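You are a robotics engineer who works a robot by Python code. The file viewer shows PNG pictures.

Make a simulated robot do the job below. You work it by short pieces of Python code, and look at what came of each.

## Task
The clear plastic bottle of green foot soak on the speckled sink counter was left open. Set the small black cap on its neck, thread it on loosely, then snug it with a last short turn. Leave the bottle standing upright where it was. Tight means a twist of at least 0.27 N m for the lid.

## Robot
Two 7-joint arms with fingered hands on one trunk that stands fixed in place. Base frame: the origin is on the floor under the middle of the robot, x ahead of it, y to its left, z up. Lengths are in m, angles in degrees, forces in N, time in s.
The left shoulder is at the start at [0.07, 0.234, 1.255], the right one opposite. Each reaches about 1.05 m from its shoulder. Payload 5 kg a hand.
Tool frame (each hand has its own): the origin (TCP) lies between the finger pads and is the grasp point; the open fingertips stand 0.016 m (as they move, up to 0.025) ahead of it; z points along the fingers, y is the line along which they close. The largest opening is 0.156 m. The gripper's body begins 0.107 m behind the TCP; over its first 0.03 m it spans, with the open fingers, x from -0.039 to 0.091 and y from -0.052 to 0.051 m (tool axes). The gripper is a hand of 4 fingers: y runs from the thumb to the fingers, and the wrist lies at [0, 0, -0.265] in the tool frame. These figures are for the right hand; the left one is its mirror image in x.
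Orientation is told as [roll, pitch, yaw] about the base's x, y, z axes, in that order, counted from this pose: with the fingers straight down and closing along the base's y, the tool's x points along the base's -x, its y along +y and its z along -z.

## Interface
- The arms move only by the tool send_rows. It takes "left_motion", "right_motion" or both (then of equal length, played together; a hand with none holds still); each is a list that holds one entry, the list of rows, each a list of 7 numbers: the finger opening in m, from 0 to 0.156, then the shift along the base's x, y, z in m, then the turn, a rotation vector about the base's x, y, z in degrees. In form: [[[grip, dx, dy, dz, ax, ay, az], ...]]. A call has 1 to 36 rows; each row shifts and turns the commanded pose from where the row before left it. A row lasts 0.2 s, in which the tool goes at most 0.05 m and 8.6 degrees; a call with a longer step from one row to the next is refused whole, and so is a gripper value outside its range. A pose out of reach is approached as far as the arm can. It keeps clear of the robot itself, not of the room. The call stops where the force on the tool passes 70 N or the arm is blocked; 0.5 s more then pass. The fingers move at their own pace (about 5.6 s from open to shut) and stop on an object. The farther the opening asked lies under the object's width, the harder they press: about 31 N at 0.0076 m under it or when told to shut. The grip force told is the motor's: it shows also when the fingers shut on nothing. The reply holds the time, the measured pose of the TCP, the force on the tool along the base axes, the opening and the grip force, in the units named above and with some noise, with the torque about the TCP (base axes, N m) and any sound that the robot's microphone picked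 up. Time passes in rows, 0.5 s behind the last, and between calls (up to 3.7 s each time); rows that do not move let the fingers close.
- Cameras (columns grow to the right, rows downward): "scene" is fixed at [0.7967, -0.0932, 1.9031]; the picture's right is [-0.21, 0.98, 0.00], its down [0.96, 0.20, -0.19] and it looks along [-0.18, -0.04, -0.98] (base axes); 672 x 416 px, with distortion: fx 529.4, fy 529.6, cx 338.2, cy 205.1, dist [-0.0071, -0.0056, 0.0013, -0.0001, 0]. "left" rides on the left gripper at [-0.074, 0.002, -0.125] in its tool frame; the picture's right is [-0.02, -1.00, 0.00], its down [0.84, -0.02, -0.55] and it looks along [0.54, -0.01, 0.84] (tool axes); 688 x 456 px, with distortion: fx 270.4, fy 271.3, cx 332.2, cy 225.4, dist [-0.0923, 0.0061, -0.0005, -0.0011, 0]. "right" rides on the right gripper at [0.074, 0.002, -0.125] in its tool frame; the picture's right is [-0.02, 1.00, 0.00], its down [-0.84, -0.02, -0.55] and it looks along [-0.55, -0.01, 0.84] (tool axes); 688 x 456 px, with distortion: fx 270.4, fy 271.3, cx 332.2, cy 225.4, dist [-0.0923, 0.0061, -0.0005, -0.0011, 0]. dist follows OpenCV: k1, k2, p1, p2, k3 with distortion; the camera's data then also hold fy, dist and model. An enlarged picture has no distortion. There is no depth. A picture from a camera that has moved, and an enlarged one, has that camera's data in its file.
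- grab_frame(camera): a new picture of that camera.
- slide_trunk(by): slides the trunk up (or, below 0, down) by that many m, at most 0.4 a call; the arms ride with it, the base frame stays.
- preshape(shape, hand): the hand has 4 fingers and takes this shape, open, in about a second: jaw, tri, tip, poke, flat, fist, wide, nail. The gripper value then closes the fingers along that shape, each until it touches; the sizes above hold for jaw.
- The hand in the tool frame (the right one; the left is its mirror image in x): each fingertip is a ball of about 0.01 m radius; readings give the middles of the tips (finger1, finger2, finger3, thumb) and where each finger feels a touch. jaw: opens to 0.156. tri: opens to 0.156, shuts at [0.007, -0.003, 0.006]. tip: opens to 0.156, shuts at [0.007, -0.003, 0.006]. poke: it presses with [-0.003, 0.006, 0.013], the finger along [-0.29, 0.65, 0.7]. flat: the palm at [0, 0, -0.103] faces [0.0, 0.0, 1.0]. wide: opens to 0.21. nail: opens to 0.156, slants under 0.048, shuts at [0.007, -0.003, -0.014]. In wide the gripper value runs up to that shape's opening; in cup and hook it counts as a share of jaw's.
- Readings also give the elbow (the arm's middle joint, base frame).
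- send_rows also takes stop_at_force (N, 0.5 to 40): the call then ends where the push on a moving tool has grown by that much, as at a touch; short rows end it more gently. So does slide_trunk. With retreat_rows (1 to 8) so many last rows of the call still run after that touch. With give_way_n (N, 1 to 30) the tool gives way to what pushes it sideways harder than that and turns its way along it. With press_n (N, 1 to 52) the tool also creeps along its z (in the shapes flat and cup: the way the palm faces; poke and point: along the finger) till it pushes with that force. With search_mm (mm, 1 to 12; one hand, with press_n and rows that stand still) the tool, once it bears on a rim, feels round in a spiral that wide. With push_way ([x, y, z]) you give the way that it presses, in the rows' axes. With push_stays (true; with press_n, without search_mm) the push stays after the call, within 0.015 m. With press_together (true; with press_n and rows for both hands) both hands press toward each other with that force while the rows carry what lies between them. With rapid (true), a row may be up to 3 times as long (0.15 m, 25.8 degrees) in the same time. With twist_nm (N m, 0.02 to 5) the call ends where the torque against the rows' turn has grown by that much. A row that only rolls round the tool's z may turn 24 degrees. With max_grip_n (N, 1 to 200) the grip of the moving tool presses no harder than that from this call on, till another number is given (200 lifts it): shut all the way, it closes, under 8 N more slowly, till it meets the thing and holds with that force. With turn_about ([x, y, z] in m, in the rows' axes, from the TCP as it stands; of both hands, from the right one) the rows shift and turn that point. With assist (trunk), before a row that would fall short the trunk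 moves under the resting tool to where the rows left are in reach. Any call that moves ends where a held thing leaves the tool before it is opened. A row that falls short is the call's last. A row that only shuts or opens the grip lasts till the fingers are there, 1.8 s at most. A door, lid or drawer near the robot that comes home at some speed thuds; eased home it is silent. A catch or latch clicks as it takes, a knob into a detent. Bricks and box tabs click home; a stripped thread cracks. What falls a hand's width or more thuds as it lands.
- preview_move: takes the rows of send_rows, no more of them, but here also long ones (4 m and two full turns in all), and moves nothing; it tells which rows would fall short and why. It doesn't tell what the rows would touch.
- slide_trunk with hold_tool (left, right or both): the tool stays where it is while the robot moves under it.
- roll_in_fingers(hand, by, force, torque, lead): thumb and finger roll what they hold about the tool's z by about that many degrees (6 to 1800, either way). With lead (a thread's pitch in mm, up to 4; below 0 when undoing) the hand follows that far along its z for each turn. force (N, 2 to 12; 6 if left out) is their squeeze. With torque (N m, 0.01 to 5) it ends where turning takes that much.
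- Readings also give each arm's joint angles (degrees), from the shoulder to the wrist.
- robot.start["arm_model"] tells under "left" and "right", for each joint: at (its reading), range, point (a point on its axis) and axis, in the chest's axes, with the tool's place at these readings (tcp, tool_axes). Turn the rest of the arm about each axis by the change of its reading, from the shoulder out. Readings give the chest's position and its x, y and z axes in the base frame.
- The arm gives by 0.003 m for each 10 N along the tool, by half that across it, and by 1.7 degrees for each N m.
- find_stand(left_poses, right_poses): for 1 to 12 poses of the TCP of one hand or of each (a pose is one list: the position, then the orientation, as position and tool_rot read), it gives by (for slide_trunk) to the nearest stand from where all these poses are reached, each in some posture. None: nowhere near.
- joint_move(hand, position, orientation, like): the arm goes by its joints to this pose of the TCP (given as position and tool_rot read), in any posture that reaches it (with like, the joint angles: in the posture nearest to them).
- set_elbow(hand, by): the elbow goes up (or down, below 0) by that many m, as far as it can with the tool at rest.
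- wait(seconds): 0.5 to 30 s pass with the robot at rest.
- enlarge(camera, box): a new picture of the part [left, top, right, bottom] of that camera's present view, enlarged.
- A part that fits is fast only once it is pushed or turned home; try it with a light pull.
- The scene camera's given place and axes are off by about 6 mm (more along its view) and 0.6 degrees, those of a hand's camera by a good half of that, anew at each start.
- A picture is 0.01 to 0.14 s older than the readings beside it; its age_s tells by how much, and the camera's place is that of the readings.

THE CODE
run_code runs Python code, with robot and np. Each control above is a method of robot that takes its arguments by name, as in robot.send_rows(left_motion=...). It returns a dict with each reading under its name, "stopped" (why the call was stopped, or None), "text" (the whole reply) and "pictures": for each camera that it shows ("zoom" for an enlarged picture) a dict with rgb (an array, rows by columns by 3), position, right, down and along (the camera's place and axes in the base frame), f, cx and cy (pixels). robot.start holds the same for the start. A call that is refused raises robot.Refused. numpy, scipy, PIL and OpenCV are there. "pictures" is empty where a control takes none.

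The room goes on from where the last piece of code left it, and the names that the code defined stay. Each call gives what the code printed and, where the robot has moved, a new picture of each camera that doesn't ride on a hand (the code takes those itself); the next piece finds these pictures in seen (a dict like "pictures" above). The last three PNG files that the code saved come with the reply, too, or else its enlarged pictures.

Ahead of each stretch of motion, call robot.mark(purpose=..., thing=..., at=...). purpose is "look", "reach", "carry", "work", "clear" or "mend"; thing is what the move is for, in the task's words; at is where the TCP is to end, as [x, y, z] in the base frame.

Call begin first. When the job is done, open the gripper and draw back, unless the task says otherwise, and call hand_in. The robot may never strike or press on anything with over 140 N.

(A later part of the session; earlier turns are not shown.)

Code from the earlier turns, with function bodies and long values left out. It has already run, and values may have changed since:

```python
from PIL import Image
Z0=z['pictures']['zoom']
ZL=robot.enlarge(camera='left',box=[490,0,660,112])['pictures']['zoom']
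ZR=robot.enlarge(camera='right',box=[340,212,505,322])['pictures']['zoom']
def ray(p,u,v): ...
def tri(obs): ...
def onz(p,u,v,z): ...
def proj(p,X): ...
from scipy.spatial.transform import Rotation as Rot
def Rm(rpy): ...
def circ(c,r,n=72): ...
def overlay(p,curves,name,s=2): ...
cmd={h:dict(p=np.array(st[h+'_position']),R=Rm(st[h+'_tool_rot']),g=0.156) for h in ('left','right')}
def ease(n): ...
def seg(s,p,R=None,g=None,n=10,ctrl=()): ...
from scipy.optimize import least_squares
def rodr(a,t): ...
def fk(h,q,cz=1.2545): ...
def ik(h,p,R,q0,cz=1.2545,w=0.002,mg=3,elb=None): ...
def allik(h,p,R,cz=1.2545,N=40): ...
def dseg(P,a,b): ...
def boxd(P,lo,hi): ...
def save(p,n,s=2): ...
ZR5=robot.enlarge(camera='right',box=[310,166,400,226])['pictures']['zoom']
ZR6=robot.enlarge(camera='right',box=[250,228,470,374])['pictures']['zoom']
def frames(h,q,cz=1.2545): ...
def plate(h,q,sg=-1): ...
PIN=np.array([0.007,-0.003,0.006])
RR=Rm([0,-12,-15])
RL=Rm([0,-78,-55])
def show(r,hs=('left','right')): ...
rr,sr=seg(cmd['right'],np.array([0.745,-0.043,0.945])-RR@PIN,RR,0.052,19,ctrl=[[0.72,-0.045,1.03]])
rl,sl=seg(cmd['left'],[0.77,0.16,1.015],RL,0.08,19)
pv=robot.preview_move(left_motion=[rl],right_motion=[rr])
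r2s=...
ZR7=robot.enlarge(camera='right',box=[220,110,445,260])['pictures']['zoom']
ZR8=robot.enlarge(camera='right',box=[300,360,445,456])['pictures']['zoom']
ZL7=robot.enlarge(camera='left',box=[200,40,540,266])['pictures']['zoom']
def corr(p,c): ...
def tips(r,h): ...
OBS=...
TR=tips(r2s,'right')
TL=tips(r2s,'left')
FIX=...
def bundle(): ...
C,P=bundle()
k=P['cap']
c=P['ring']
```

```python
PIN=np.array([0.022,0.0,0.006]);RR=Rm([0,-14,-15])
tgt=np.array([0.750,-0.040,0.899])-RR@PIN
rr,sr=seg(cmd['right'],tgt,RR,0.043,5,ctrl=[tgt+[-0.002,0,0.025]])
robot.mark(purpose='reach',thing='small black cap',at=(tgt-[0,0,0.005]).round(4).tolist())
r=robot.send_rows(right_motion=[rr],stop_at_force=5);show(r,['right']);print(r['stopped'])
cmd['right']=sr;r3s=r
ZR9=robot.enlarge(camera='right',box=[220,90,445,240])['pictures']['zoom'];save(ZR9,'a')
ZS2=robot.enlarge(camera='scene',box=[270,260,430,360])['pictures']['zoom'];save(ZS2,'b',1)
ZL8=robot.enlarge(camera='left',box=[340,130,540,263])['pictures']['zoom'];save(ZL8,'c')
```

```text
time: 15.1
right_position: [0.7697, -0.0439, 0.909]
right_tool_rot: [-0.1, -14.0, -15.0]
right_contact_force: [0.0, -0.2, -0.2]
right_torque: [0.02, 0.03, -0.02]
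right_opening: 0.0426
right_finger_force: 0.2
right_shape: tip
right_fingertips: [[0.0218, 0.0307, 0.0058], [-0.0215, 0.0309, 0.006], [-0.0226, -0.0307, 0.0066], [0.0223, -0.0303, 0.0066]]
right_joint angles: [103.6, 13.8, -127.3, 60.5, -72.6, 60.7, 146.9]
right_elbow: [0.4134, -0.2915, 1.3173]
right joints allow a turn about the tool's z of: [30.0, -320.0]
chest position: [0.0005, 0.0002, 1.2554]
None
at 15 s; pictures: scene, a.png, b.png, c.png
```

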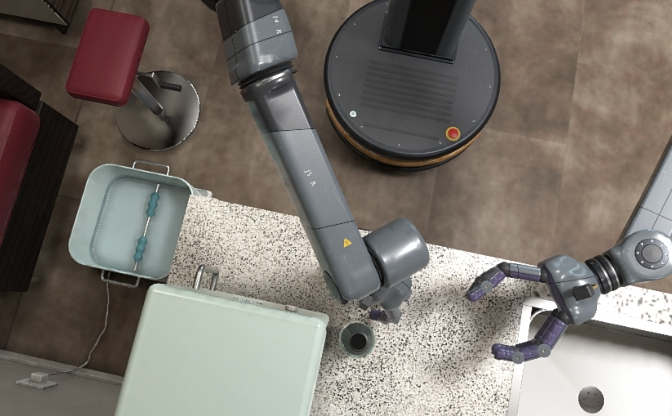

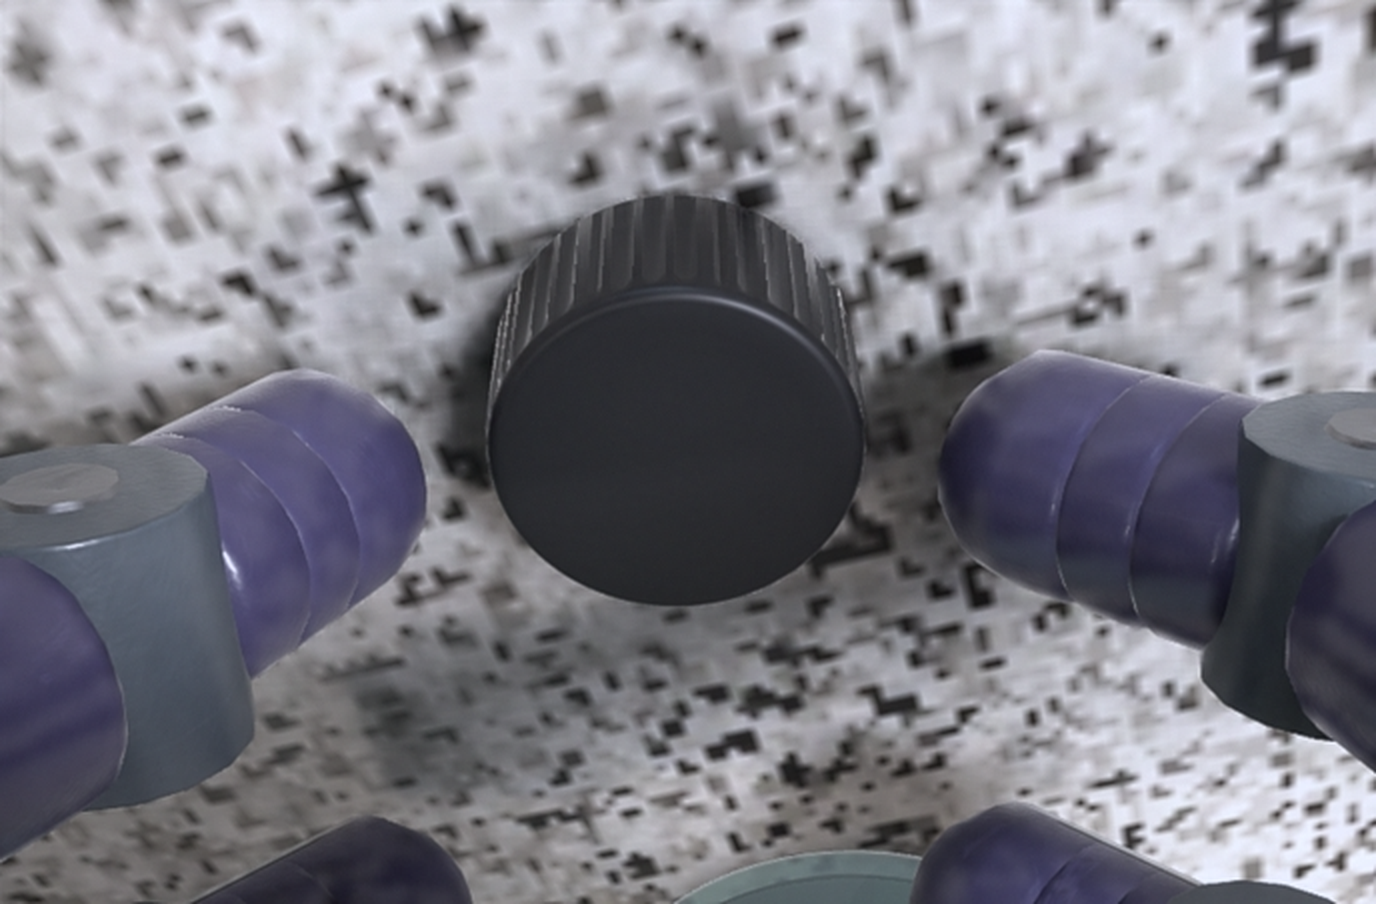

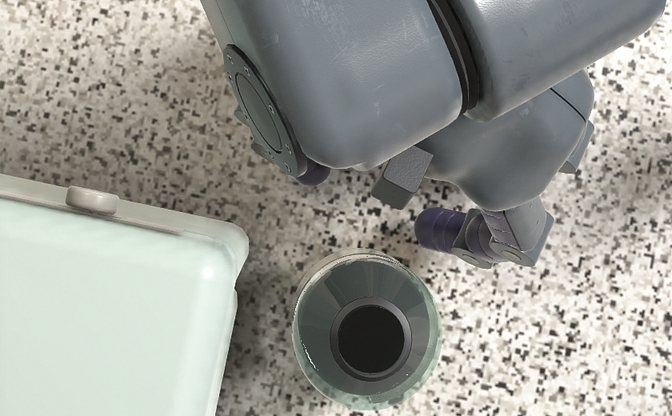

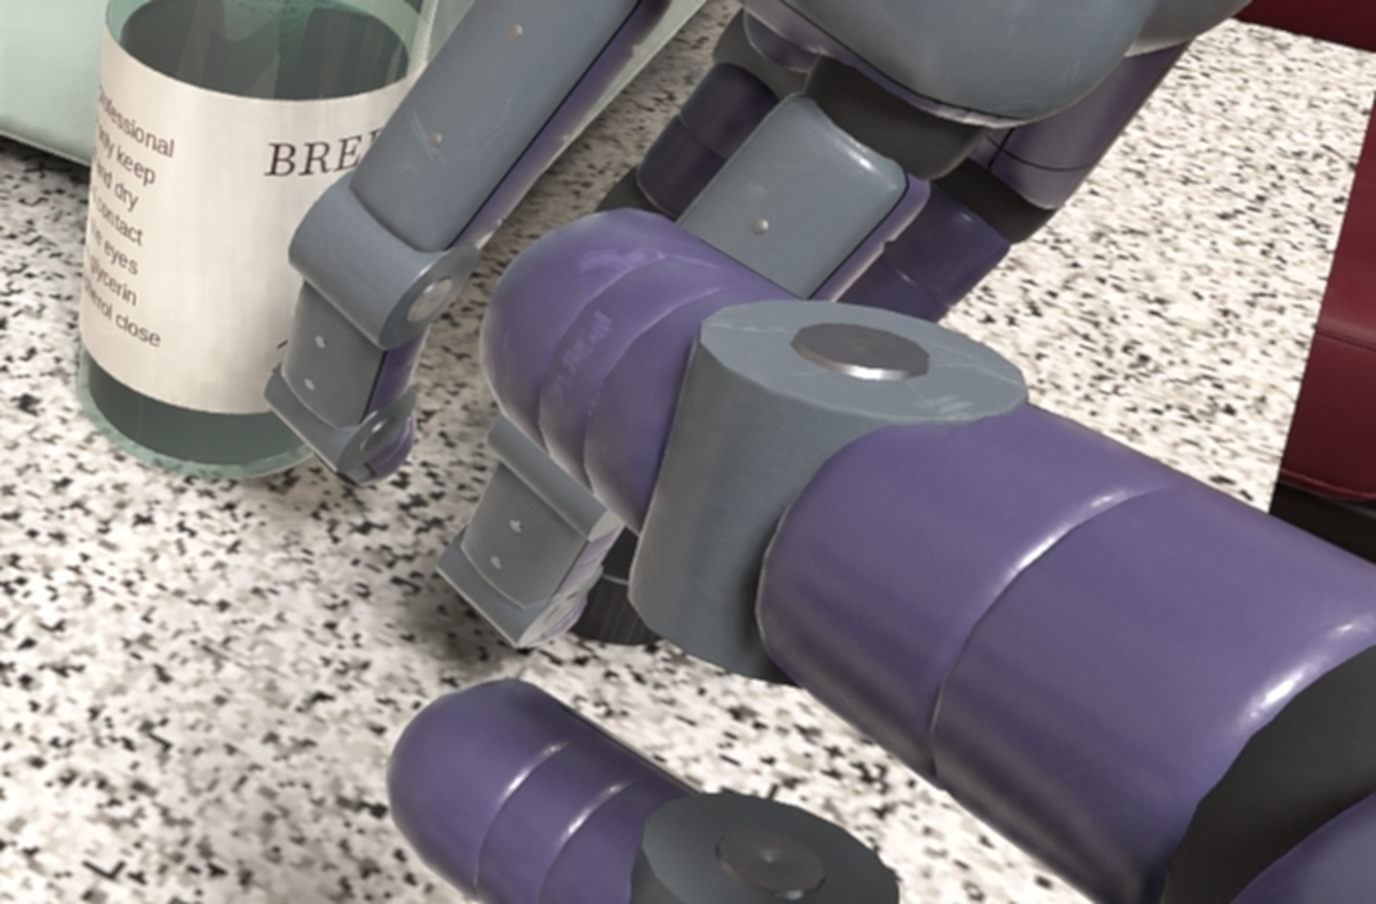

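```python
OBS+=[('R',ZR9,'cap',677/2,443/2),('R',ZR9,'x1',346/2,190/2),('R',ZR9,'x2',967/2,354/2),('R',ZR9,'x3',756/2,196/2)]
T=tips(r3s,'right');FIX+=[('R',ZR9,T[0],1058/2,468/2),('R',ZR9,T[3],308/2,488/2)]
C,P=bundle()
for k in C: print(k,C[k][:3].round(4),np.degrees(C[k][3:]).round(2))
for n in P: print(n,P[n].round(4))
print((T[0]+T[3])/2)
for n in ('cap','x1','x2','x3'): print(n,tri([(corr(o[1],C['R']),o[3],o[4]) for o in OBS if o[2]==n and (o[1] is ZR9 or o[1] is ZR7)]))
```

```text
res [0.9 0.9 2.2 3.8 0.7 1.  0.8 2.2 2.1 0.6 0.8 1.7 1.1 1.9 0.8 1.9 0.8 1.9 0.6 1.1 1.1 1.2 0.1 1.4 0.1 0.9 0.5 0.3 0.4 0.2 0.1]
S [-0.0047 -0.003   0.0036] [-0.22  0.76  0.95]
L [-0.0003 -0.0023  0.006 ] [ 0.15 -0.34 -0.23]
R [-0.001   0.0017  0.0109] [0.4  0.48 1.05]
cap [ 0.7497 -0.0391  0.8951]
ring [ 0.8445 -0.0474  1.0301]
x1 [ 0.728  -0.06    0.8794]
x2 [ 0.7618 -0.0132  0.8736]
x3 [ 0.7382 -0.028   0.8805]
[ 0.75053185 -0.03856806  0.89764946]
cap (array([ 0.7567, -0.0405,  0.8826]), [0.0001, 0.0001])
x1 (array([ 0.7274, -0.0598,  0.8798]), [0.0001, 0.0001])
x2 (array([ 0.7624, -0.0134,  0.8717]), [0.0001, 0.0001])
x3 (array([ 0.7393, -0.0282,  0.8767]), [0.0001, 0.0001])
at 15 s; pictures: none, as the robot has not moved
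```

```python
rows=[[0.043,-0.0001,-0.0001,-0.0015,0,0,0] for i in range(8)]
r=robot.send_rows(right_motion=[rows],stop_at_force=2.5);show(r,['right']);print(r['stopped']);r4s=r
T=tips(r,'right');print(T,(T[0]+T[3])/2)
ZR10=robot.enlarge(camera='right',box=[220,90,445,240])['pictures']['zoom'];save(ZR10,'a')
ZL9=robot.enlarge(camera='left',box=[380,180,480,246])['pictures']['zoom'];save(ZL9,'c',1)
```

```text
time: 16.9
right_position: [0.7692, -0.0446, 0.9039]
right_tool_rot: [-0.1, -14.0, -15.0]
right_contact_force: [0.2, -0.8, 0.7]
right_torque: [0.01, -0.01, 0.01]
right_opening: 0.0429
right_finger_force: 0.1
right_shape: tip
right_fingertips: [[0.0218, 0.0307, 0.0058], [-0.0215, 0.0309, 0.006], [-0.0226, -0.0307, 0.0066], [0.0223, -0.0303, 0.0066]]
right_touch: [[0.028, 0.0299, 0.017], -, -, -]
right_joint angles: [103.0, 13.8, -127.4, 60.2, -72.8, 60.3, 146.9]
right_elbow: [0.4087, -0.291, 1.3139]
right joints allow a turn about the tool's z of: [30.0, -320.0]
chest position: [0.0003, 0.0002, 1.2554]
stopped in row 6 (right hand): the force on the tool changed by as much as was asked; the commanded pose now lies on the row's line, as far along as the tool got
stopped in row 6 (right hand): the force on the tool changed by as much as was asked; the commanded pose now lies on the row's line, as far along as the tool got
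[[ 0.75807927 -0.00984776  0.89294641]
 [ 0.79875998 -0.02054143  0.90322723]
 [ 0.78396252 -0.08035046  0.90301548]
 [ 0.74198442 -0.06868835  0.89215251]] [ 0.75003185 -0.03926806  0.89254946]
at 17 s; pictures: scene, a.png, c.png
```

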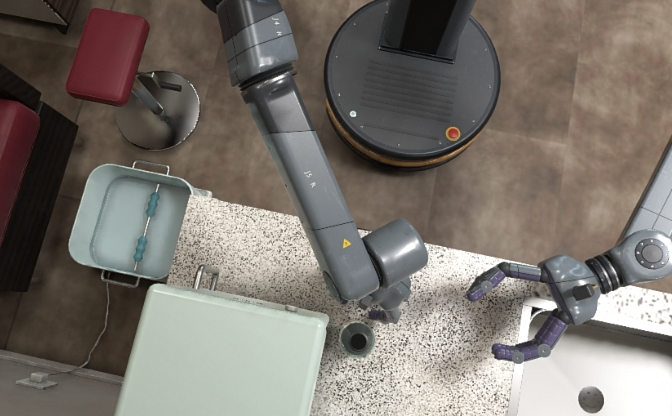

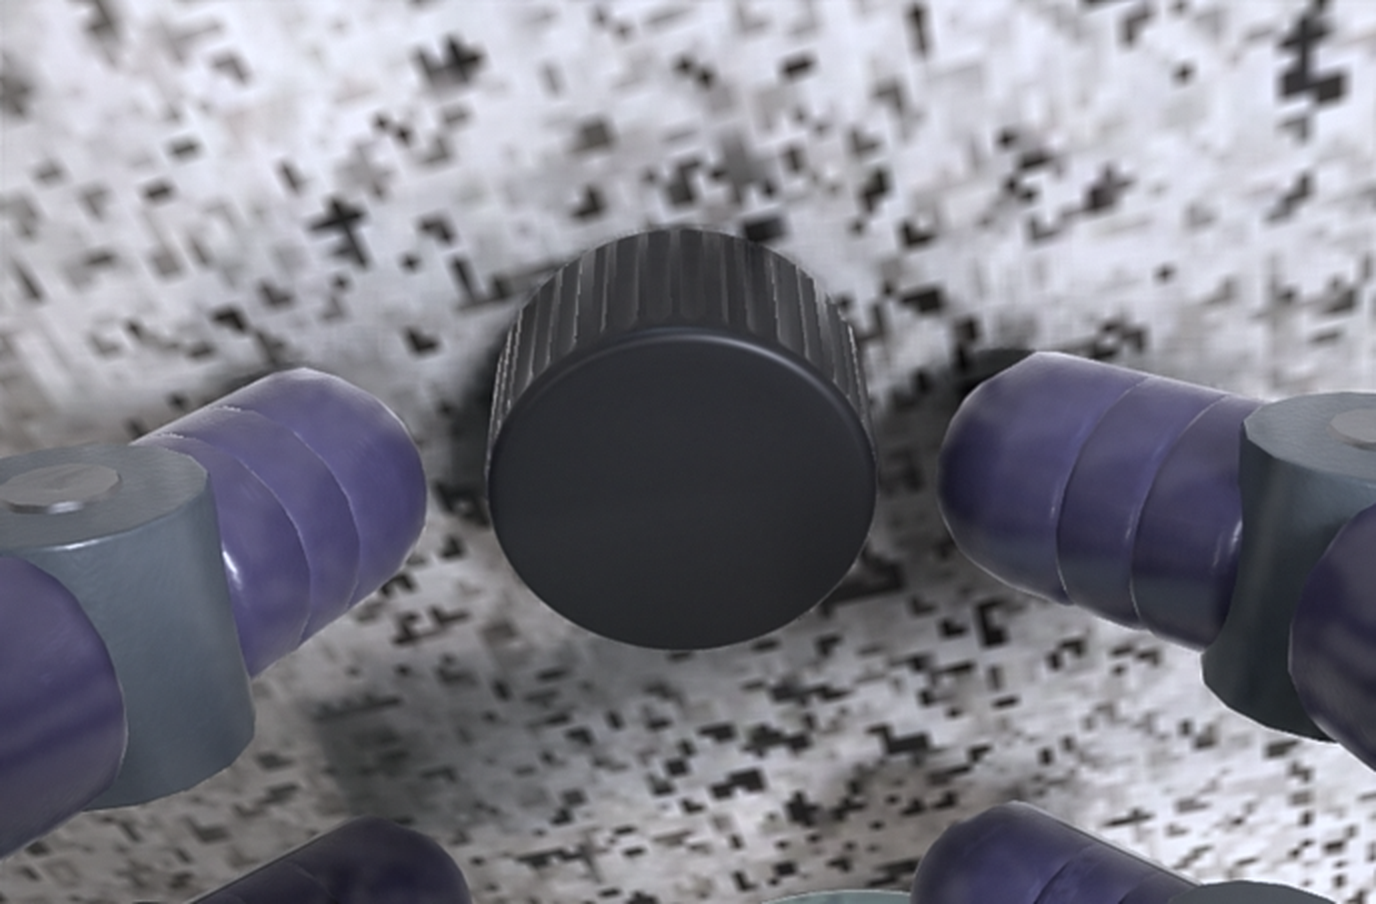

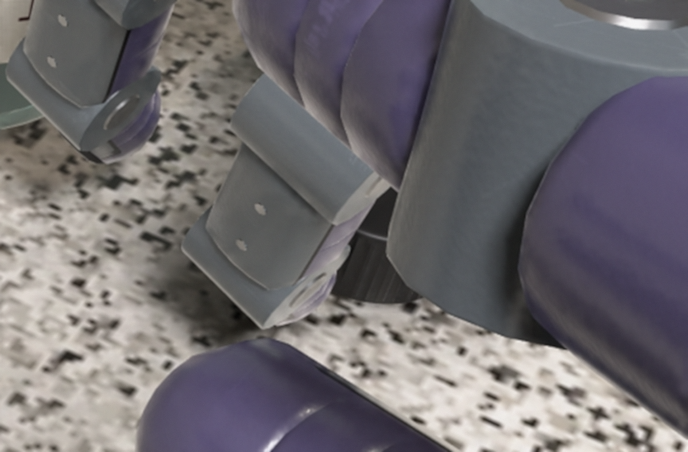

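```python
r=robot.send_rows(right_motion=[[[0.02,0,0,0,0,0,0]]*2],max_grip_n=15);show(r,['right']);print(r['stopped']);r5s=r
T=tips(r,'right');print(T,(T[0]+T[3])/2)
ZR11=robot.enlarge(camera='right',box=[220,90,445,240])['pictures']['zoom'];save(ZR11,'a')
ZL9=robot.enlarge(camera='left',box=[380,180,480,246])['pictures']['zoom'];save(ZL9,'c',1)
```

```text
time: 18.2
right_position: [0.7694, -0.0445, 0.9036]
right_tool_rot: [-0.1, -14.0, -15.0]
right_contact_force: [0.5, 0.5, -0.4]
right_mean force: [0.03, 0.04, 0.15]
right_torque: [-0.06, 0.02, -0.03]
right_opening: 0.0248
right_finger_force: 14.6
right_shape: tip
right_fingertips: [[0.0215, 0.0217, 0.0063], [-0.0221, 0.0078, 0.0], [-0.0228, -0.0085, 0.0016], [0.0224, -0.0223, 0.0065]]
right_touch: [[0.0225, 0.0146, 0.0051], -, -, [0.0227, -0.0172, 0.0055]]
right_joint angles: [103.0, 13.7, -127.4, 60.2, -72.8, 60.3, 146.9]
right_elbow: [0.4087, -0.291, 1.3139]
right joints allow a turn about the tool's z of: [30.0, -320.0]
chest position: [0.0005, 0.0002, 1.2554]
None
[[ 0.75634402 -0.01854758  0.89224908]
 [ 0.79213483 -0.04251664  0.90893326]
 [ 0.78893867 -0.05853809  0.90757774]
 [ 0.74414119 -0.06083029  0.8919118 ]] [ 0.7502426  -0.03968894  0.89208044]
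at 18 s; pictures: scene, a.png, c.png
```

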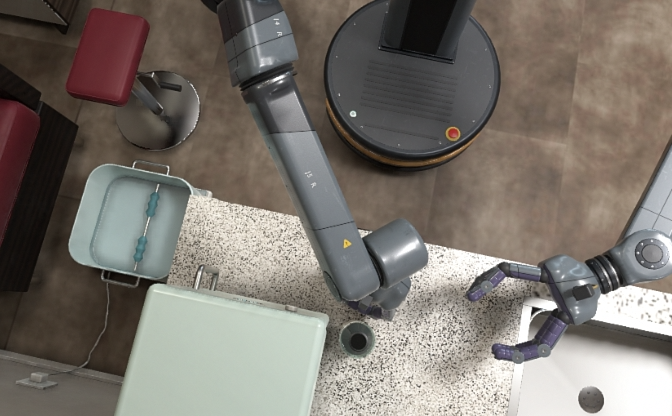

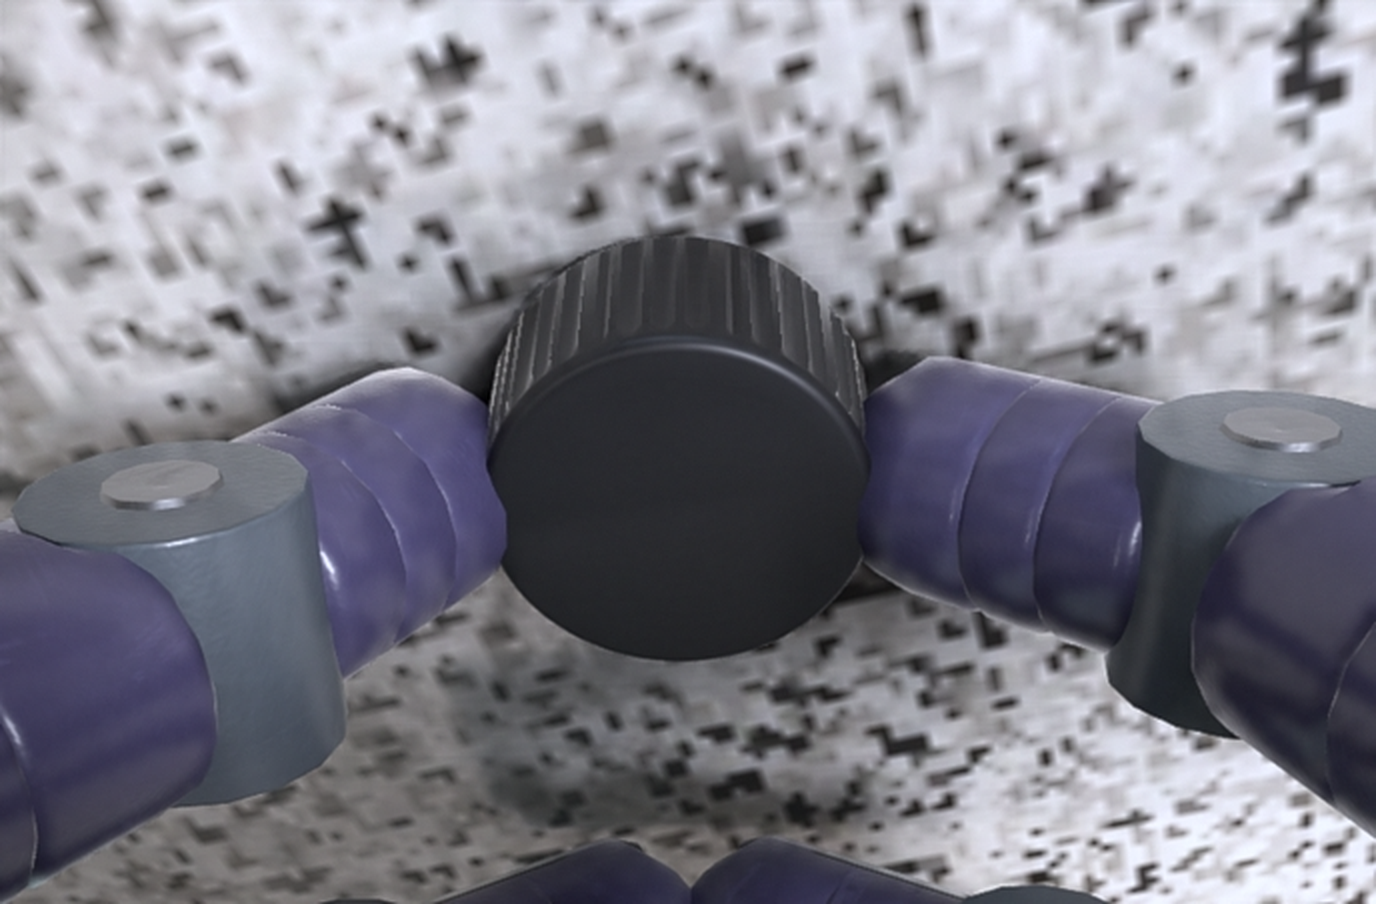

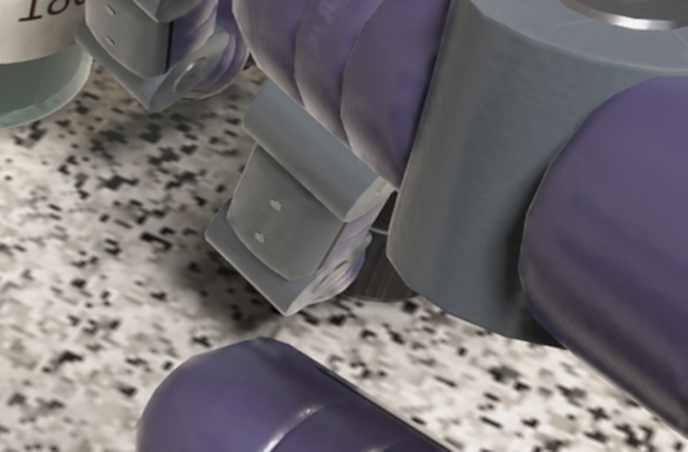

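```python
pc=corr(ZS2,C['S'])
print('door edge',onz(pc,249,245,1.15),onz(pc,243,226,1.15),onz(pc,228,218,1.15),'side',onz(pc,239,300,1.15),'ring',onz(pc,371,339,1.030))
print('door side by right cam',onz(corr(ZR6,C['R']),417/2,155/2,0.895))
CAPT=np.array([0.0226,-0.001,0.0053])   # pinch centre in tool frame
cmd['right']=dict(p=np.array([0.7693,-0.0445,0.9037]),R=RR,g=0.02)
BOT=np.array([0.8445,-0.0475,0.958]);G=BOT-0.006*RL[:,2]
def bez(P,u):
    from math import comb
    P=np.array(P,float);k=len(P)-1;u=np.asarray(u)
    return sum(comb(k,i)*((1-u)**(k-i)*u**i)[:,None]*P[i] for i in range(k+1))
def torows(poses,g):
    return [[float(g),*map(float,b[0]-a[0]),*map(float,Rot.from_matrix(b[1]@a[1].T).as_rotvec(degrees=True))] for a,b in zip(poses[:-1],poses[1:])]
def rpose(c,yaw,lean=14):
    R=Rm([0,-lean,yaw]);return (np.array(c)-R@CAPT,R)
c0=cmd['right']['p']+RR@CAPT;H=np.array([0.705,-0.015,1.105])
N=22
cs=np.concatenate([bez([c0,c0+[-0.005,0,0.04],[0.705,-0.015,0.98],H],ease(11)),np.tile(H,(N-11,1))])
dy=np.array([0,0,0,2,5]+[8.5]*(N-6)+[5]);yaws=-15+np.concatenate([[0],np.cumsum(dy)])
PR=[rpose(c,y) for c,y in zip(cs,yaws)]
lp=np.concatenate([np.tile(cmd['left']['p'],(8,1)),bez([cmd['left']['p'],G-0.12*RL[:,2],G-0.06*RL[:,2],G],ease(N-8))])
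PL=[(p,RL) for p in lp]
def handpts(gap,gap2,mir=1):
    out=[]
    for x,g in ((.022,gap),(-.022,gap2)):
        for s in (1,-1):
            K=np.array([[g/2+.01,.006],[g/2+.036,-.012],[g/2*.6+.06,-.05],[.042,-.107]])
            for a_,b_ in zip(K[:-1],K[1:]):
                for t in np.linspace(0,1,4):
                    y,z=a_+(b_-a_)*t;out.append([x*mir,s*y,z,.014 if z<0 else .0105])
    out+=[[x*mir,y,z,.02] for x in(-.025,.025) for y in(-.035,0,.035) for z in(-.125,-.15)]+[[.076*mir,y,-.13,.018] for y in(-.01,.01)]+[[.07*mir,0,-.16,.015],[0,0,-.2,.035],[0,0,-.265,.055]]
    return np.array(out)
def world(hp,pose): return np.c_[pose[0]+hp[:,:3]@pose[1].T,hp[:,3]]
def dd(A,B): return (np.linalg.norm(A[:,None,:3]-B[None,:,:3],axis=2)-A[:,None,3]-B[None,:,3]).min()
def botpts(x,y,dz=0): return np.array([[x,y,z+dz,.029] for z in np.arange(.9,1.005,.01)]+[[x,y,1.035+dz,.016]])
HR=handpts(.025,0);HL=handpts(.076,.076,-1)
FR=(np.array([0.81,-0.345,0.88]),np.array([1.1,-0.10,1.22]))
for i in range(0,N+1):
    A=world(HR,PR[i]);Bq=world(HL,PL[i])
    print(i,yaws[i],'R-fr %.3f R-bot %.3f R-L %.3f L-fr %.3f L-bot %.3f'%((boxd(A[:,:3],*FR)-A[:,3]).min(),dd(A,botpts(*BOT[:2])),dd(A,Bq),(boxd(Bq[:,:3],*FR)-Bq[:,3]).min(),dd(Bq,botpts(*BOT[:2]))))
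rr=torows(PR,0.02);rl=torows(PL,0.076)
print(robot.preview_move(left_motion=[rl],right_motion=[rr])['text'])
W=np.array([0.715,-0.01])
full=[PR[0],PR[6],PR[11],PR[-1]]+[rpose(H,y) for y in np.linspace(yaws[-1],290,9)[1:]]+[rpose([*W,1.055],y) for y in np.linspace(290,-35,17)]
print(robot.preview_move(right_motion=[torows(full,0.02)])['text'])
q=r['right_joint angles']
for ps in full:
    q,e,el=ik('right',*ps,q,elb=1.37,w=0.0005);print(q,e)
```

```text
door edge [ 0.8153 -0.0997  1.15  ] [ 0.8096 -0.1028  1.15  ] [ 0.808  -0.1082  1.15  ] side [ 0.8335 -0.0995  1.15  ] ring [ 0.8444 -0.0471  1.03  ]
door side by right cam [ 0.8323 -0.1006  0.895 ]
0 -15.0 R-fr 0.022 R-bot 0.012 R-L 0.085 L-fr 0.225 L-bot 0.166
1 -15.0 R-fr 0.023 R-bot 0.013 R-L 0.085 L-fr 0.225 L-bot 0.166
2 -15.0 R-fr 0.025 R-bot 0.015 R-L 0.083 L-fr 0.225 L-bot 0.166
3 -15.0 R-fr 0.030 R-bot 0.019 R-L 0.077 L-fr 0.225 L-bot 0.166
4 -13.0 R-fr 0.036 R-bot 0.026 R-L 0.071 L-fr 0.225 L-bot 0.166
5 -8.0 R-fr 0.042 R-bot 0.035 R-L 0.061 L-fr 0.225 L-bot 0.166
6 0.5 R-fr 0.046 R-bot 0.039 R-L 0.053 L-fr 0.225 L-bot 0.166
7 9.0 R-fr 0.048 R-bot 0.047 R-L 0.055 L-fr 0.225 L-bot 0.166
8 17.5 R-fr 0.050 R-bot 0.061 R-L 0.067 L-fr 0.225 L-bot 0.166
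9 26.0 R-fr 0.053 R-bot 0.074 R-L 0.067 L-fr 0.214 L-bot 0.156
10 34.5 R-fr 0.057 R-bot 0.091 R-L 0.074 L-fr 0.199 L-bot 0.141
11 43.0 R-fr 0.060 R-bot 0.105 R-L 0.082 L-fr 0.181 L-bot 0.125
12 51.5 R-fr 0.056 R-bot 0.106 R-L 0.076 L-fr 0.161 L-bot 0.107
13 60.0 R-fr 0.053 R-bot 0.103 R-L 0.075 L-fr 0.141 L-bot 0.090
14 68.5 R-fr 0.054 R-bot 0.101 R-L 0.076 L-fr 0.121 L-bot 0.073
15 77.0 R-fr 0.058 R-bot 0.099 R-L 0.071 L-fr 0.101 L-bot 0.057
16 85.5 R-fr 0.064 R-bot 0.099 R-L 0.059 L-fr 0.083 L-bot 0.043
17 94.0 R-fr 0.068 R-bot 0.101 R-L 0.051 L-fr 0.066 L-bot 0.030
18 102.5 R-fr 0.060 R-bot 0.103 R-L 0.046 L-fr 0.051 L-bot 0.020
19 111.0 R-fr 0.049 R-bot 0.106 R-L 0.047 L-fr 0.037 L-bot 0.014
20 119.5 R-fr 0.040 R-bot 0.110 R-L 0.045 L-fr 0.026 L-bot 0.010
21 128.0 R-fr 0.034 R-bot 0.115 R-L 0.041 L-fr 0.017 L-bot 0.009
22 133.0 R-fr 0.032 R-bot 0.118 R-L 0.041 L-fr 0.011 L-bot 0.009
every row is in reach
left fingertips at the last pose, as now bent (base frame): [[0.888, -0.024, 0.979], [0.882, -0.016, 0.936], [0.802, -0.072, 0.936], [0.807, -0.081, 0.979]]
right fingertips at the last pose, as now bent (base frame): [[0.687, -0.031, 1.105], [0.669, 0.009, 1.121], [0.681, 0.02, 1.121], [0.72, -0.001, 1.105]]
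every row is in reach
right fingertips at the last pose, as now bent (base frame): [[0.729, 0.007, 1.055], [0.755, -0.028, 1.07], [0.746, -0.041, 1.07], [0.704, -0.029, 1.055]]
[ 110.6    7.3 -144.    61.6  -54.5   52.4  142.9] 0.0
[ 112.9   17.5 -127.1   69.9  -67.8   61.7  133.4] 0.0
[ 112.1   24.8 -108.9   70.   -67.7   74.6   88.6] 0.0
[ 112.    16.5 -117.7   55.1  -47.    88.7  -11.3] 0.0
[ 111.9   13.3 -119.6   50.9  -46.4   93.5  -31.8] 0.0
[ 111.9   10.3 -120.9   47.5  -47.6   97.5  -51.8] 0.0
[ 111.9    8.2 -121.2   45.4  -50.9  100.4  -71.3] 0.0
[ 111.7    7.1 -119.7   45.   -56.1  101.8  -90. ] 0.0
[ 111.5    7.3 -116.8   46.4  -62.6  102.  -107.9] 0.0
[ 111.2    8.5 -113.3   49.4  -69.3  101.  -125.1] 0.0
[ 111.    10.5 -110.1   53.4  -75.    98.8 -142.1] 0.0
[ 110.9   13.  -107.7   57.8  -79.2   95.7 -159. ] 0.0
[ 111.6   10.  -117.8   56.7  -72.2   88.2 -159.4] 0.0
[ 111.9    7.1 -121.6   52.2  -66.3   91.3 -142.4] 0.0
[ 112.2    4.7 -126.3   48.2  -58.7   93.4 -125.7] 0.0
[ 112.6    3.1 -131.2   45.5  -50.3   94.4 -108.6] 0.0
[ 112.8    2.8 -134.7   44.5  -42.9   94.3  -90.8] 0.0
[ 112.9    4.1 -135.6   45.3  -38.1   92.9  -71.8] 0.0
[ 112.8    6.8 -133.9   47.8  -36.4   90.   -51.7] 0.0
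[ 112.7   10.3 -130.9   51.5  -36.9   85.7  -30.8] 0.0
[ 112.7   14.  -127.7   55.9  -39.3   80.7   -9.4] 0.0
[ 112.7   17.3 -124.8   60.3  -43.1   75.5   12.6] 0.0
[ 112.8   20.  -122.2   64.2  -48.4   71.    35.4] 0.0
[ 112.7   21.6 -119.7   67.2  -54.9   68.1   59.1] 0.0
[ 112.6   22.2 -117.5   69.1  -61.9   67.4   83.1] 0.0
[ 112.4   21.7 -115.7   69.8  -68.5   68.8  106.8] 0.0
[ 112.1   20.2 -114.3   69.2  -73.6   72.   129.3] 0.0
[ 111.8   18.  -113.8   67.2  -76.5   76.3  150.3] 0.0
[ 114.7   13.9 -119.7   64.2  -72.    78.4  169. ] 0.0002
at 18 s; pictures: scene
```

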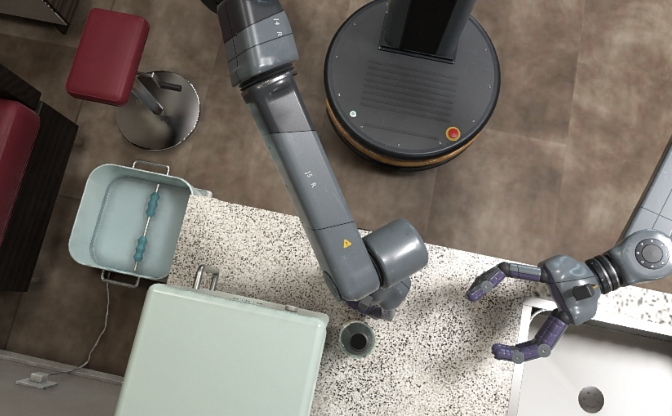

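```python
robot.mark(purpose='carry',thing='small black cap (the left hand meanwhile reaches for the bottle)',at=PR[-1][0].round(4).tolist())
r=robot.send_rows(left_motion=[rl],right_motion=[rr]);show(r);print(r['stopped']);r6s=r
cmd['right']=dict(p=PR[-1][0],R=PR[-1][1],g=0.02);cmd['left']=dict(p=G,R=RL,g=0.076);yawR=yaws[-1]
ZR12=robot.enlarge(camera='right',box=[220,90,445,240])['pictures']['zoom'];save(ZR12,'a')
L3=robot.grab_frame(camera='left')['pictures']['left'];save(L3,'b')
ZS3=robot.enlarge(camera='scene',box=[280,270,480,400])['pictures']['zoom'];save(ZS3,'c',1)
```

```text
time: 23.0
left_position: [0.8407, -0.0441, 0.9583]
left_tool_rot: [0.0, -78.1, -55.2]
left_contact_force: [-0.2, 0.8, -0.4]
left_torque: [0.0, -0.03, 0.01]
left_opening: 0.0763
left_finger_force: 0.1
left_shape: jaw
left_fingertips: [[-0.0216, 0.0485, 0.0069], [0.0225, 0.048, 0.0055], [0.0219, -0.0479, 0.0068], [-0.0215, -0.048, 0.0061]]
left_joint angles: [41.1, 22.3, -47.2, 62.7, -60.1, 29.6, -171.8]
left_elbow: [0.3074, 0.3442, 1.018]
right_position: [0.6904, -0.001, 1.1151]
right_tool_rot: [-0.1, -14.1, 133.0]
right_contact_force: [-0.9, -0.8, 0.4]
right_torque: [0.0, -0.01, 0.0]
right_opening: 0.024
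right_finger_force: 14.9
right_shape: tip
right_fingertips: [[0.0215, 0.0217, 0.0063], [-0.0221, 0.0078, 0.0], [-0.0228, -0.0085, 0.0016], [0.0224, -0.0223, 0.0065]]
right_touch: [[0.0214, 0.0148, 0.0053], -, -, [0.0214, -0.0154, 0.0056]]
right_joint angles: [104.9, 18.2, -103.5, 53.8, -59.6, 93.5, -8.3]
right_elbow: [0.4035, -0.3103, 1.3346]
left joints allow a turn about the tool's z of: [0.0, -360.0]
right joints allow a turn about the tool's z of: [190.0, -160.0]
chest position: [0.0004, 0.0002, 1.2551]
None
at 23 s; pictures: scene, a.png, b.png, c.png
```

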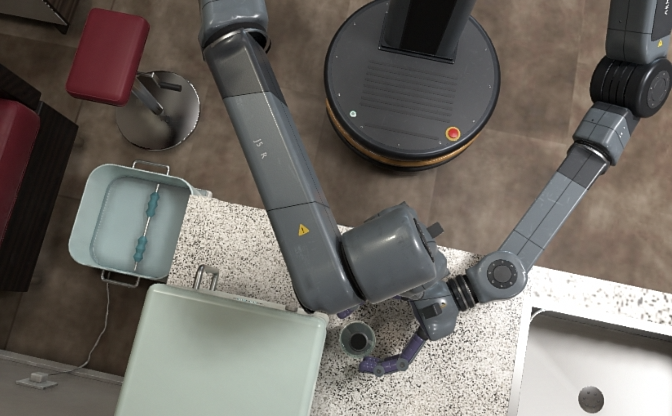

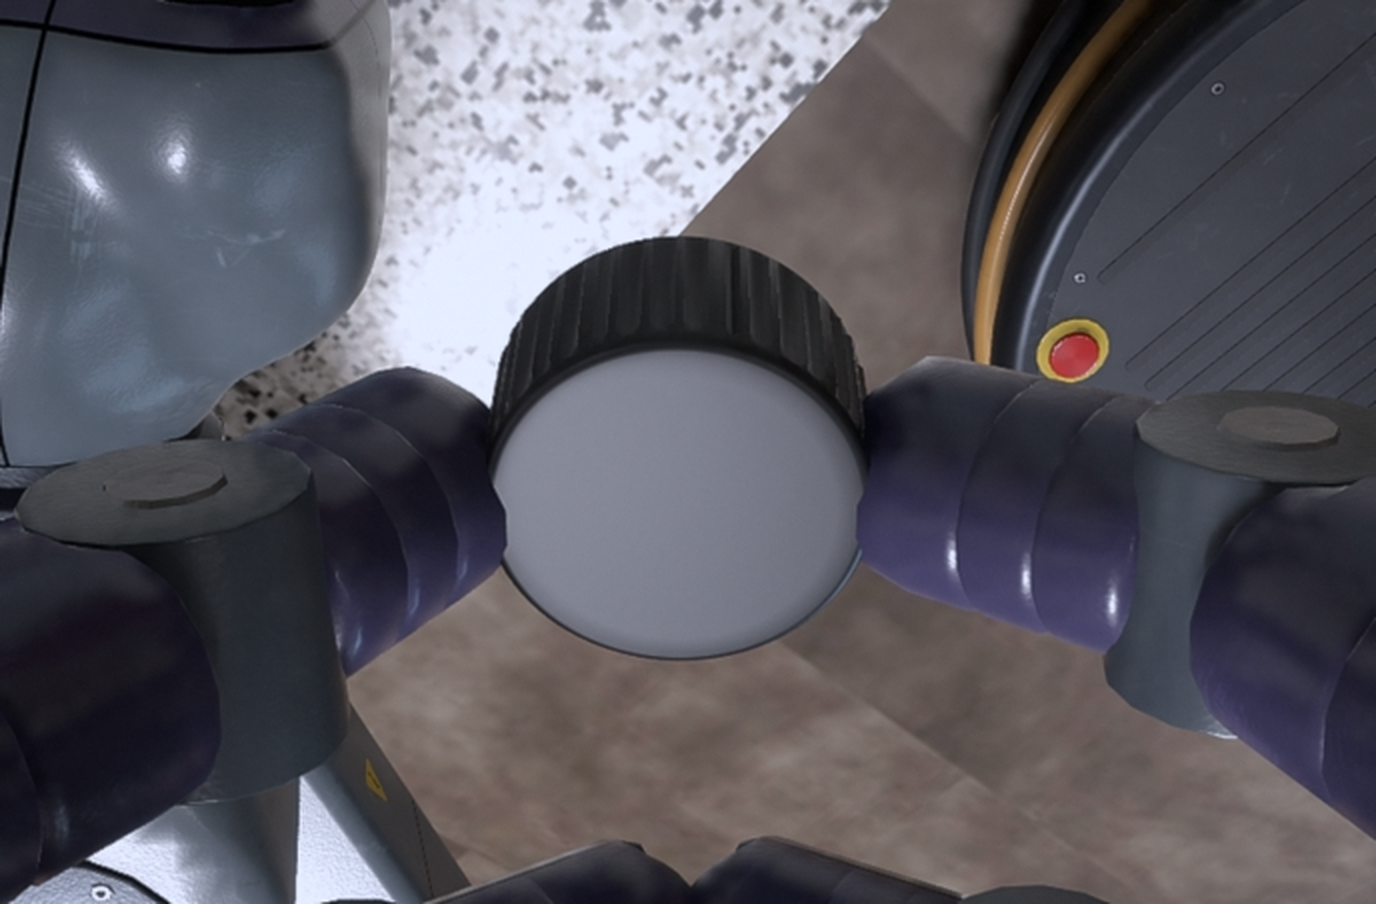

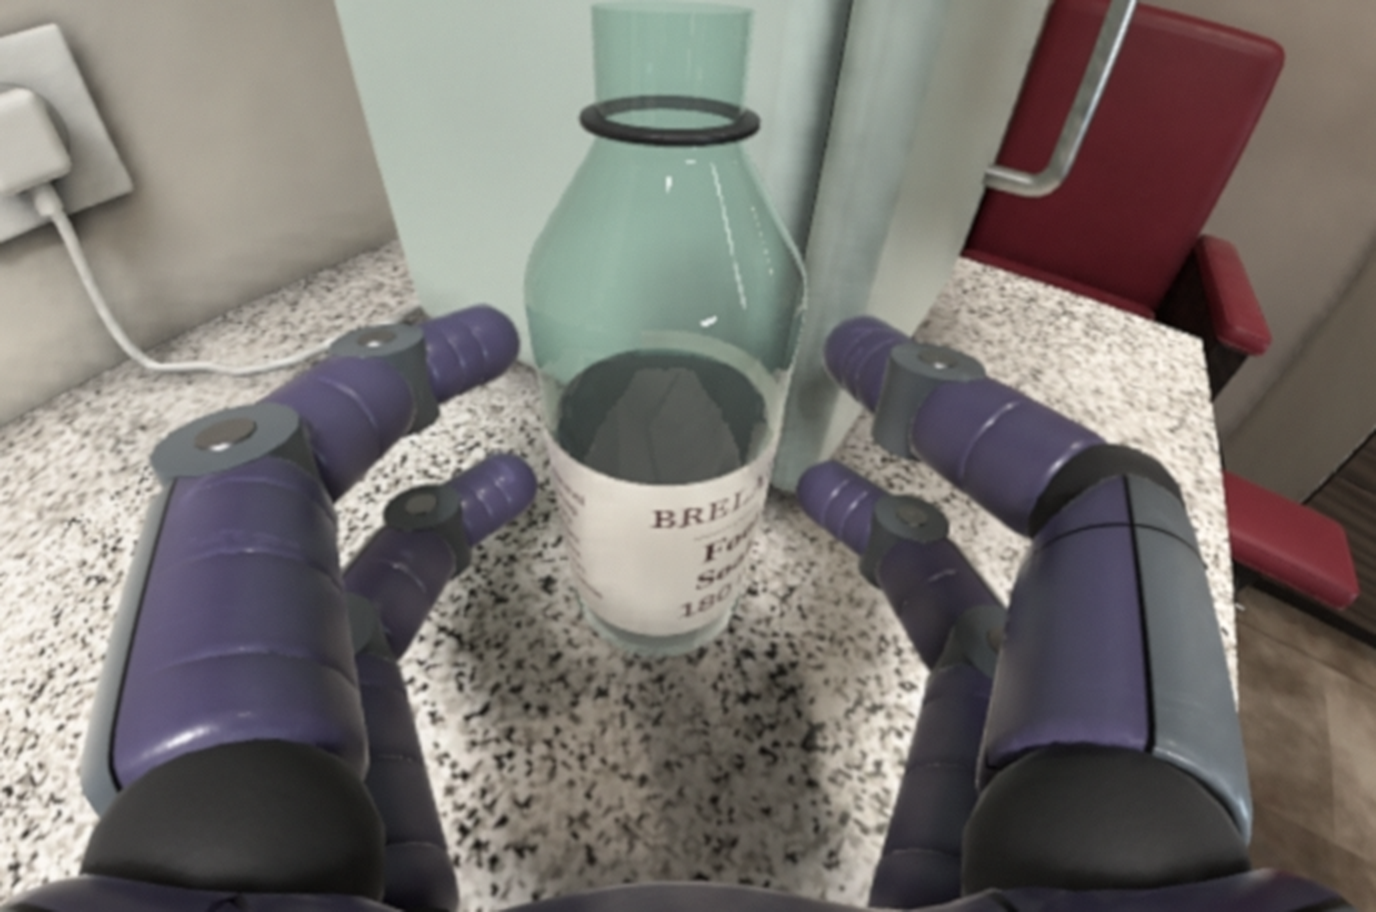

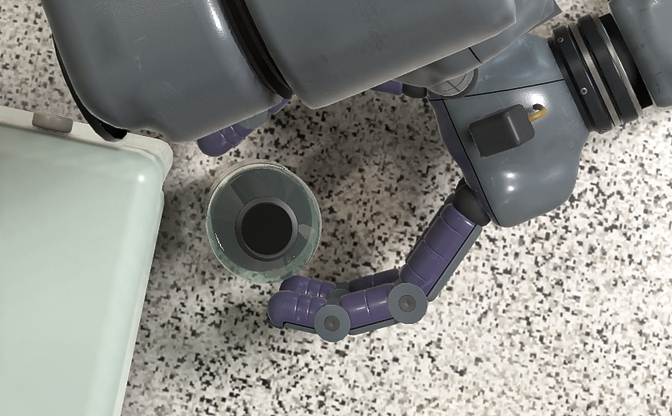

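```python
ZL10=robot.enlarge(camera='left',box=[245,0,425,120])['pictures']['zoom'];save(ZL10,'a',1)
robot.mark(purpose='reach',thing='bottle of foot soak',at=G.round(4).tolist())
r=robot.send_rows(left_motion=[[[0.045,0,0,0,0,0,0]]*2],max_grip_n=18);show(r,['left']);print(r['stopped']);r7s=r
ZL11=robot.enlarge(camera='left',box=[245,0,425,120])['pictures']['zoom'];save(ZL11,'b',1)
ZS4=robot.enlarge(camera='scene',box=[280,270,480,400])['pictures']['zoom'];save(ZS4,'c',1)
L4=robot.grab_frame(camera='left')['pictures']['left']
```

```text
time: 24.3
left_position: [0.8411, -0.044, 0.9581]
left_tool_rot: [0.0, -78.1, -55.2]
left_contact_force: [1.1, -1.2, 0.1]
left_mean force: [0.51, -0.08, 0.16]
left_torque: [-0.04, 0.01, -0.03]
left_opening: 0.0535
left_finger_force: 18.0
left_shape: jaw
left_fingertips: [[-0.0221, 0.0362, 0.0056], [0.0213, 0.0358, 0.0058], [0.0222, -0.035, 0.0054], [-0.022, -0.0352, 0.0059]]
left_touch: [[-0.0216, 0.029, 0.0051], [0.0221, 0.0284, 0.0053], [0.0222, -0.0283, 0.0061], [-0.0224, -0.0297, 0.0049]]
left_joint angles: [41.1, 22.4, -47.2, 62.7, -60.1, 29.6, -171.8]
left_elbow: [0.3074, 0.3442, 1.018]
left joints allow a turn about the tool's z of: [0.0, -360.0]
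chest position: [0.0006, 0.0001, 1.2551]
None
at 24 s; pictures: scene, a.png, b.png, c.png
```

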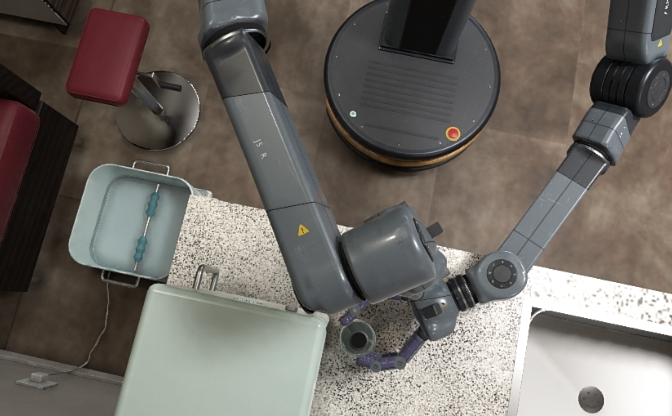

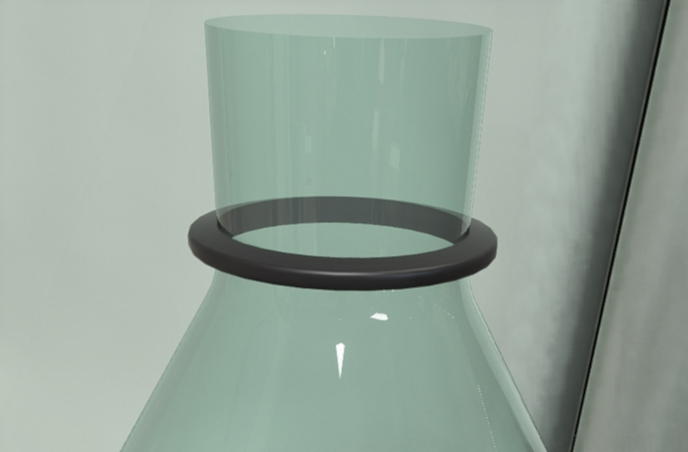

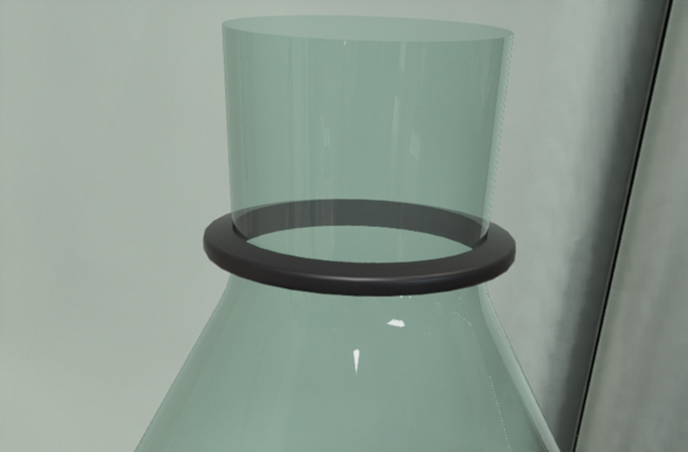

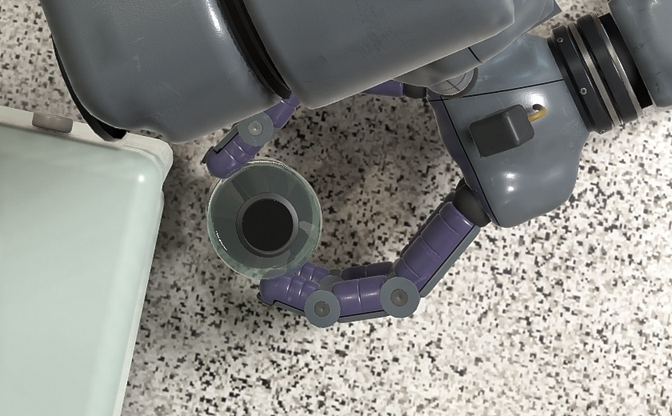

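```python
N=20
GW=G+[*(W-BOT[:2]),0]
up=np.array([0,0,0.011])
lp=bez([G,G+up*1.3,G+up*.6+[-0.02,0.02,0],GW+up*.6,GW+up*1.3,GW],ease(N));PL=[(p,RL) for p in lp]
dy=np.array([5]+[8.4]*(N-2)+[3.8]);yaws=yawR+np.concatenate([[0],np.cumsum(dy)])
H2=np.array([W[0]-0.001,W[1]-0.001,1.078])
cs=bez([H,H,H2+[0,0,.03],H2+[0,0,.03],H2],ease(N));PR=[rpose(c,y) for c,y in zip(cs,yaws)]
HL=handpts(.054,.054,-1)
m=[]
for i in range(N+1):
    A=world(HR,PR[i]);Bq=world(HL,PL[i]);b=PL[i][0]+0.006*RL[:,2]
    m.append([(boxd(A[:,:3],*FR)-A[:,3]).min(),dd(A,botpts(b[0],b[1],b[2]-.958)),dd(A,Bq),(boxd(Bq[:,:3],*FR)-Bq[:,3]).min()])
print(np.min(m,0),yaws[-1])
print('during screwing',[round(dd(world(HR,rpose([*W,1.044],y)),world(HL,PL[-1])),3) for y in range(290,-40,-20)])
rr=torows(PR,0.02);rl=torows(PL,0.045)
pv=robot.preview_move(left_motion=[rl],right_motion=[rr])['text'];print(pv)
if 'short' not in pv and np.min(m)>0.008:
    robot.mark(purpose='carry',thing='bottle of foot soak, out from beside the fridge to where the cap can be turned',at=GW.round(4).tolist())
    r=robot.send_rows(left_motion=[rl],right_motion=[rr]);show(r);print(r['stopped']);r8s=r
    cmd['right']=dict(p=PR[-1][0],R=PR[-1][1],g=0.02);cmd['left']=dict(p=GW,R=RL,g=0.045);yawR=yaws[-1]
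    ZR13=robot.enlarge(camera='right',box=[220,70,445,220])['pictures']['zoom'];save(ZR13,'a')
    L5=robot.grab_frame(camera='left')['pictures']['left'];R5=robot.grab_frame(camera='right')['pictures']['right']
    Image.fromarray(np.hstack([L5['rgb'],R5['rgb']])).save('b.png')
    ZL12=robot.enlarge(camera='left',box=[245,0,425,120])['pictures']['zoom'];save(ZL12,'c',1)
```

```text
[0.0320053  0.02143057 0.03282905 0.01664827] 293.00000000000006
during screwing [np.float64(0.045), np.float64(0.046), np.float64(0.037), np.float64(0.03), np.float64(0.031), np.float64(0.035), np.float64(0.034), np.float64(0.036), np.float64(0.044), np.float64(0.039), np.float64(0.033), np.float64(0.032), np.float64(0.035), np.float64(0.028), np.float64(0.03), np.float64(0.044), np.float64(0.045)]
every row is in reach
left fingertips at the last pose, as now bent (base frame): [[0.747, 0.006, 0.979], [0.742, 0.014, 0.936], [0.684, -0.027, 0.936], [0.689, -0.034, 0.979]]
right fingertips at the last pose, as now bent (base frame): [[0.735, -0.003, 1.078], [0.739, -0.047, 1.094], [0.724, -0.053, 1.094], [0.695, -0.021, 1.078]]
time: 28.7
left_position: [0.7116, -0.0065, 0.9583]
left_tool_rot: [0.0, -78.0, -55.2]
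left_contact_force: [0.2, -0.4, -2.3]
left_torque: [0.01, -0.02, -0.01]
left_opening: 0.0535
left_finger_force: 18.5
left_shape: jaw
left_fingertips: [[-0.0228, 0.0344, 0.006], [0.0213, 0.0358, 0.0058], [0.0222, -0.035, 0.0054], [-0.022, -0.0352, 0.0059]]
left_touch: [[-0.0218, 0.0293, 0.005], [0.0216, 0.0293, 0.0049], [0.022, -0.0282, 0.0059], [-0.022, -0.029, 0.0047]]
left_joint angles: [26.2, 41.3, -46.4, 92.2, -61.9, 20.8, -164.2]
left_elbow: [0.213, 0.4462, 1.0135]
right_position: [0.7229, -0.0308, 1.0892]
right_tool_rot: [-0.1, -14.1, -67.0]
right_contact_force: [-0.2, 0.2, 0.1]
right_torque: [0.03, 0.03, 0.01]
right_opening: 0.0239
right_finger_force: 15.0
right_shape: tip
right_fingertips: [[0.0215, 0.0217, 0.0063], [-0.0221, 0.0078, 0.0], [-0.0228, -0.0085, 0.0016], [0.0224, -0.0223, 0.0065]]
right_touch: [[0.0225, 0.0153, 0.0049], -, -, [0.0212, -0.0164, 0.0046]]
right_joint angles: [107.7, 12.6, -106.1, 57.0, -82.5, 94.2, -161.7]
right_elbow: [0.4073, -0.2805, 1.3502]
left joints allow a turn about the tool's z of: [10.0, -360.0]
right joints allow a turn about the tool's z of: [330.0, -10.0]
chest position: [0.0006, 0.0001, 1.2551]
None
at 29 s; pictures: scene, a.png, b.png, c.png
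```

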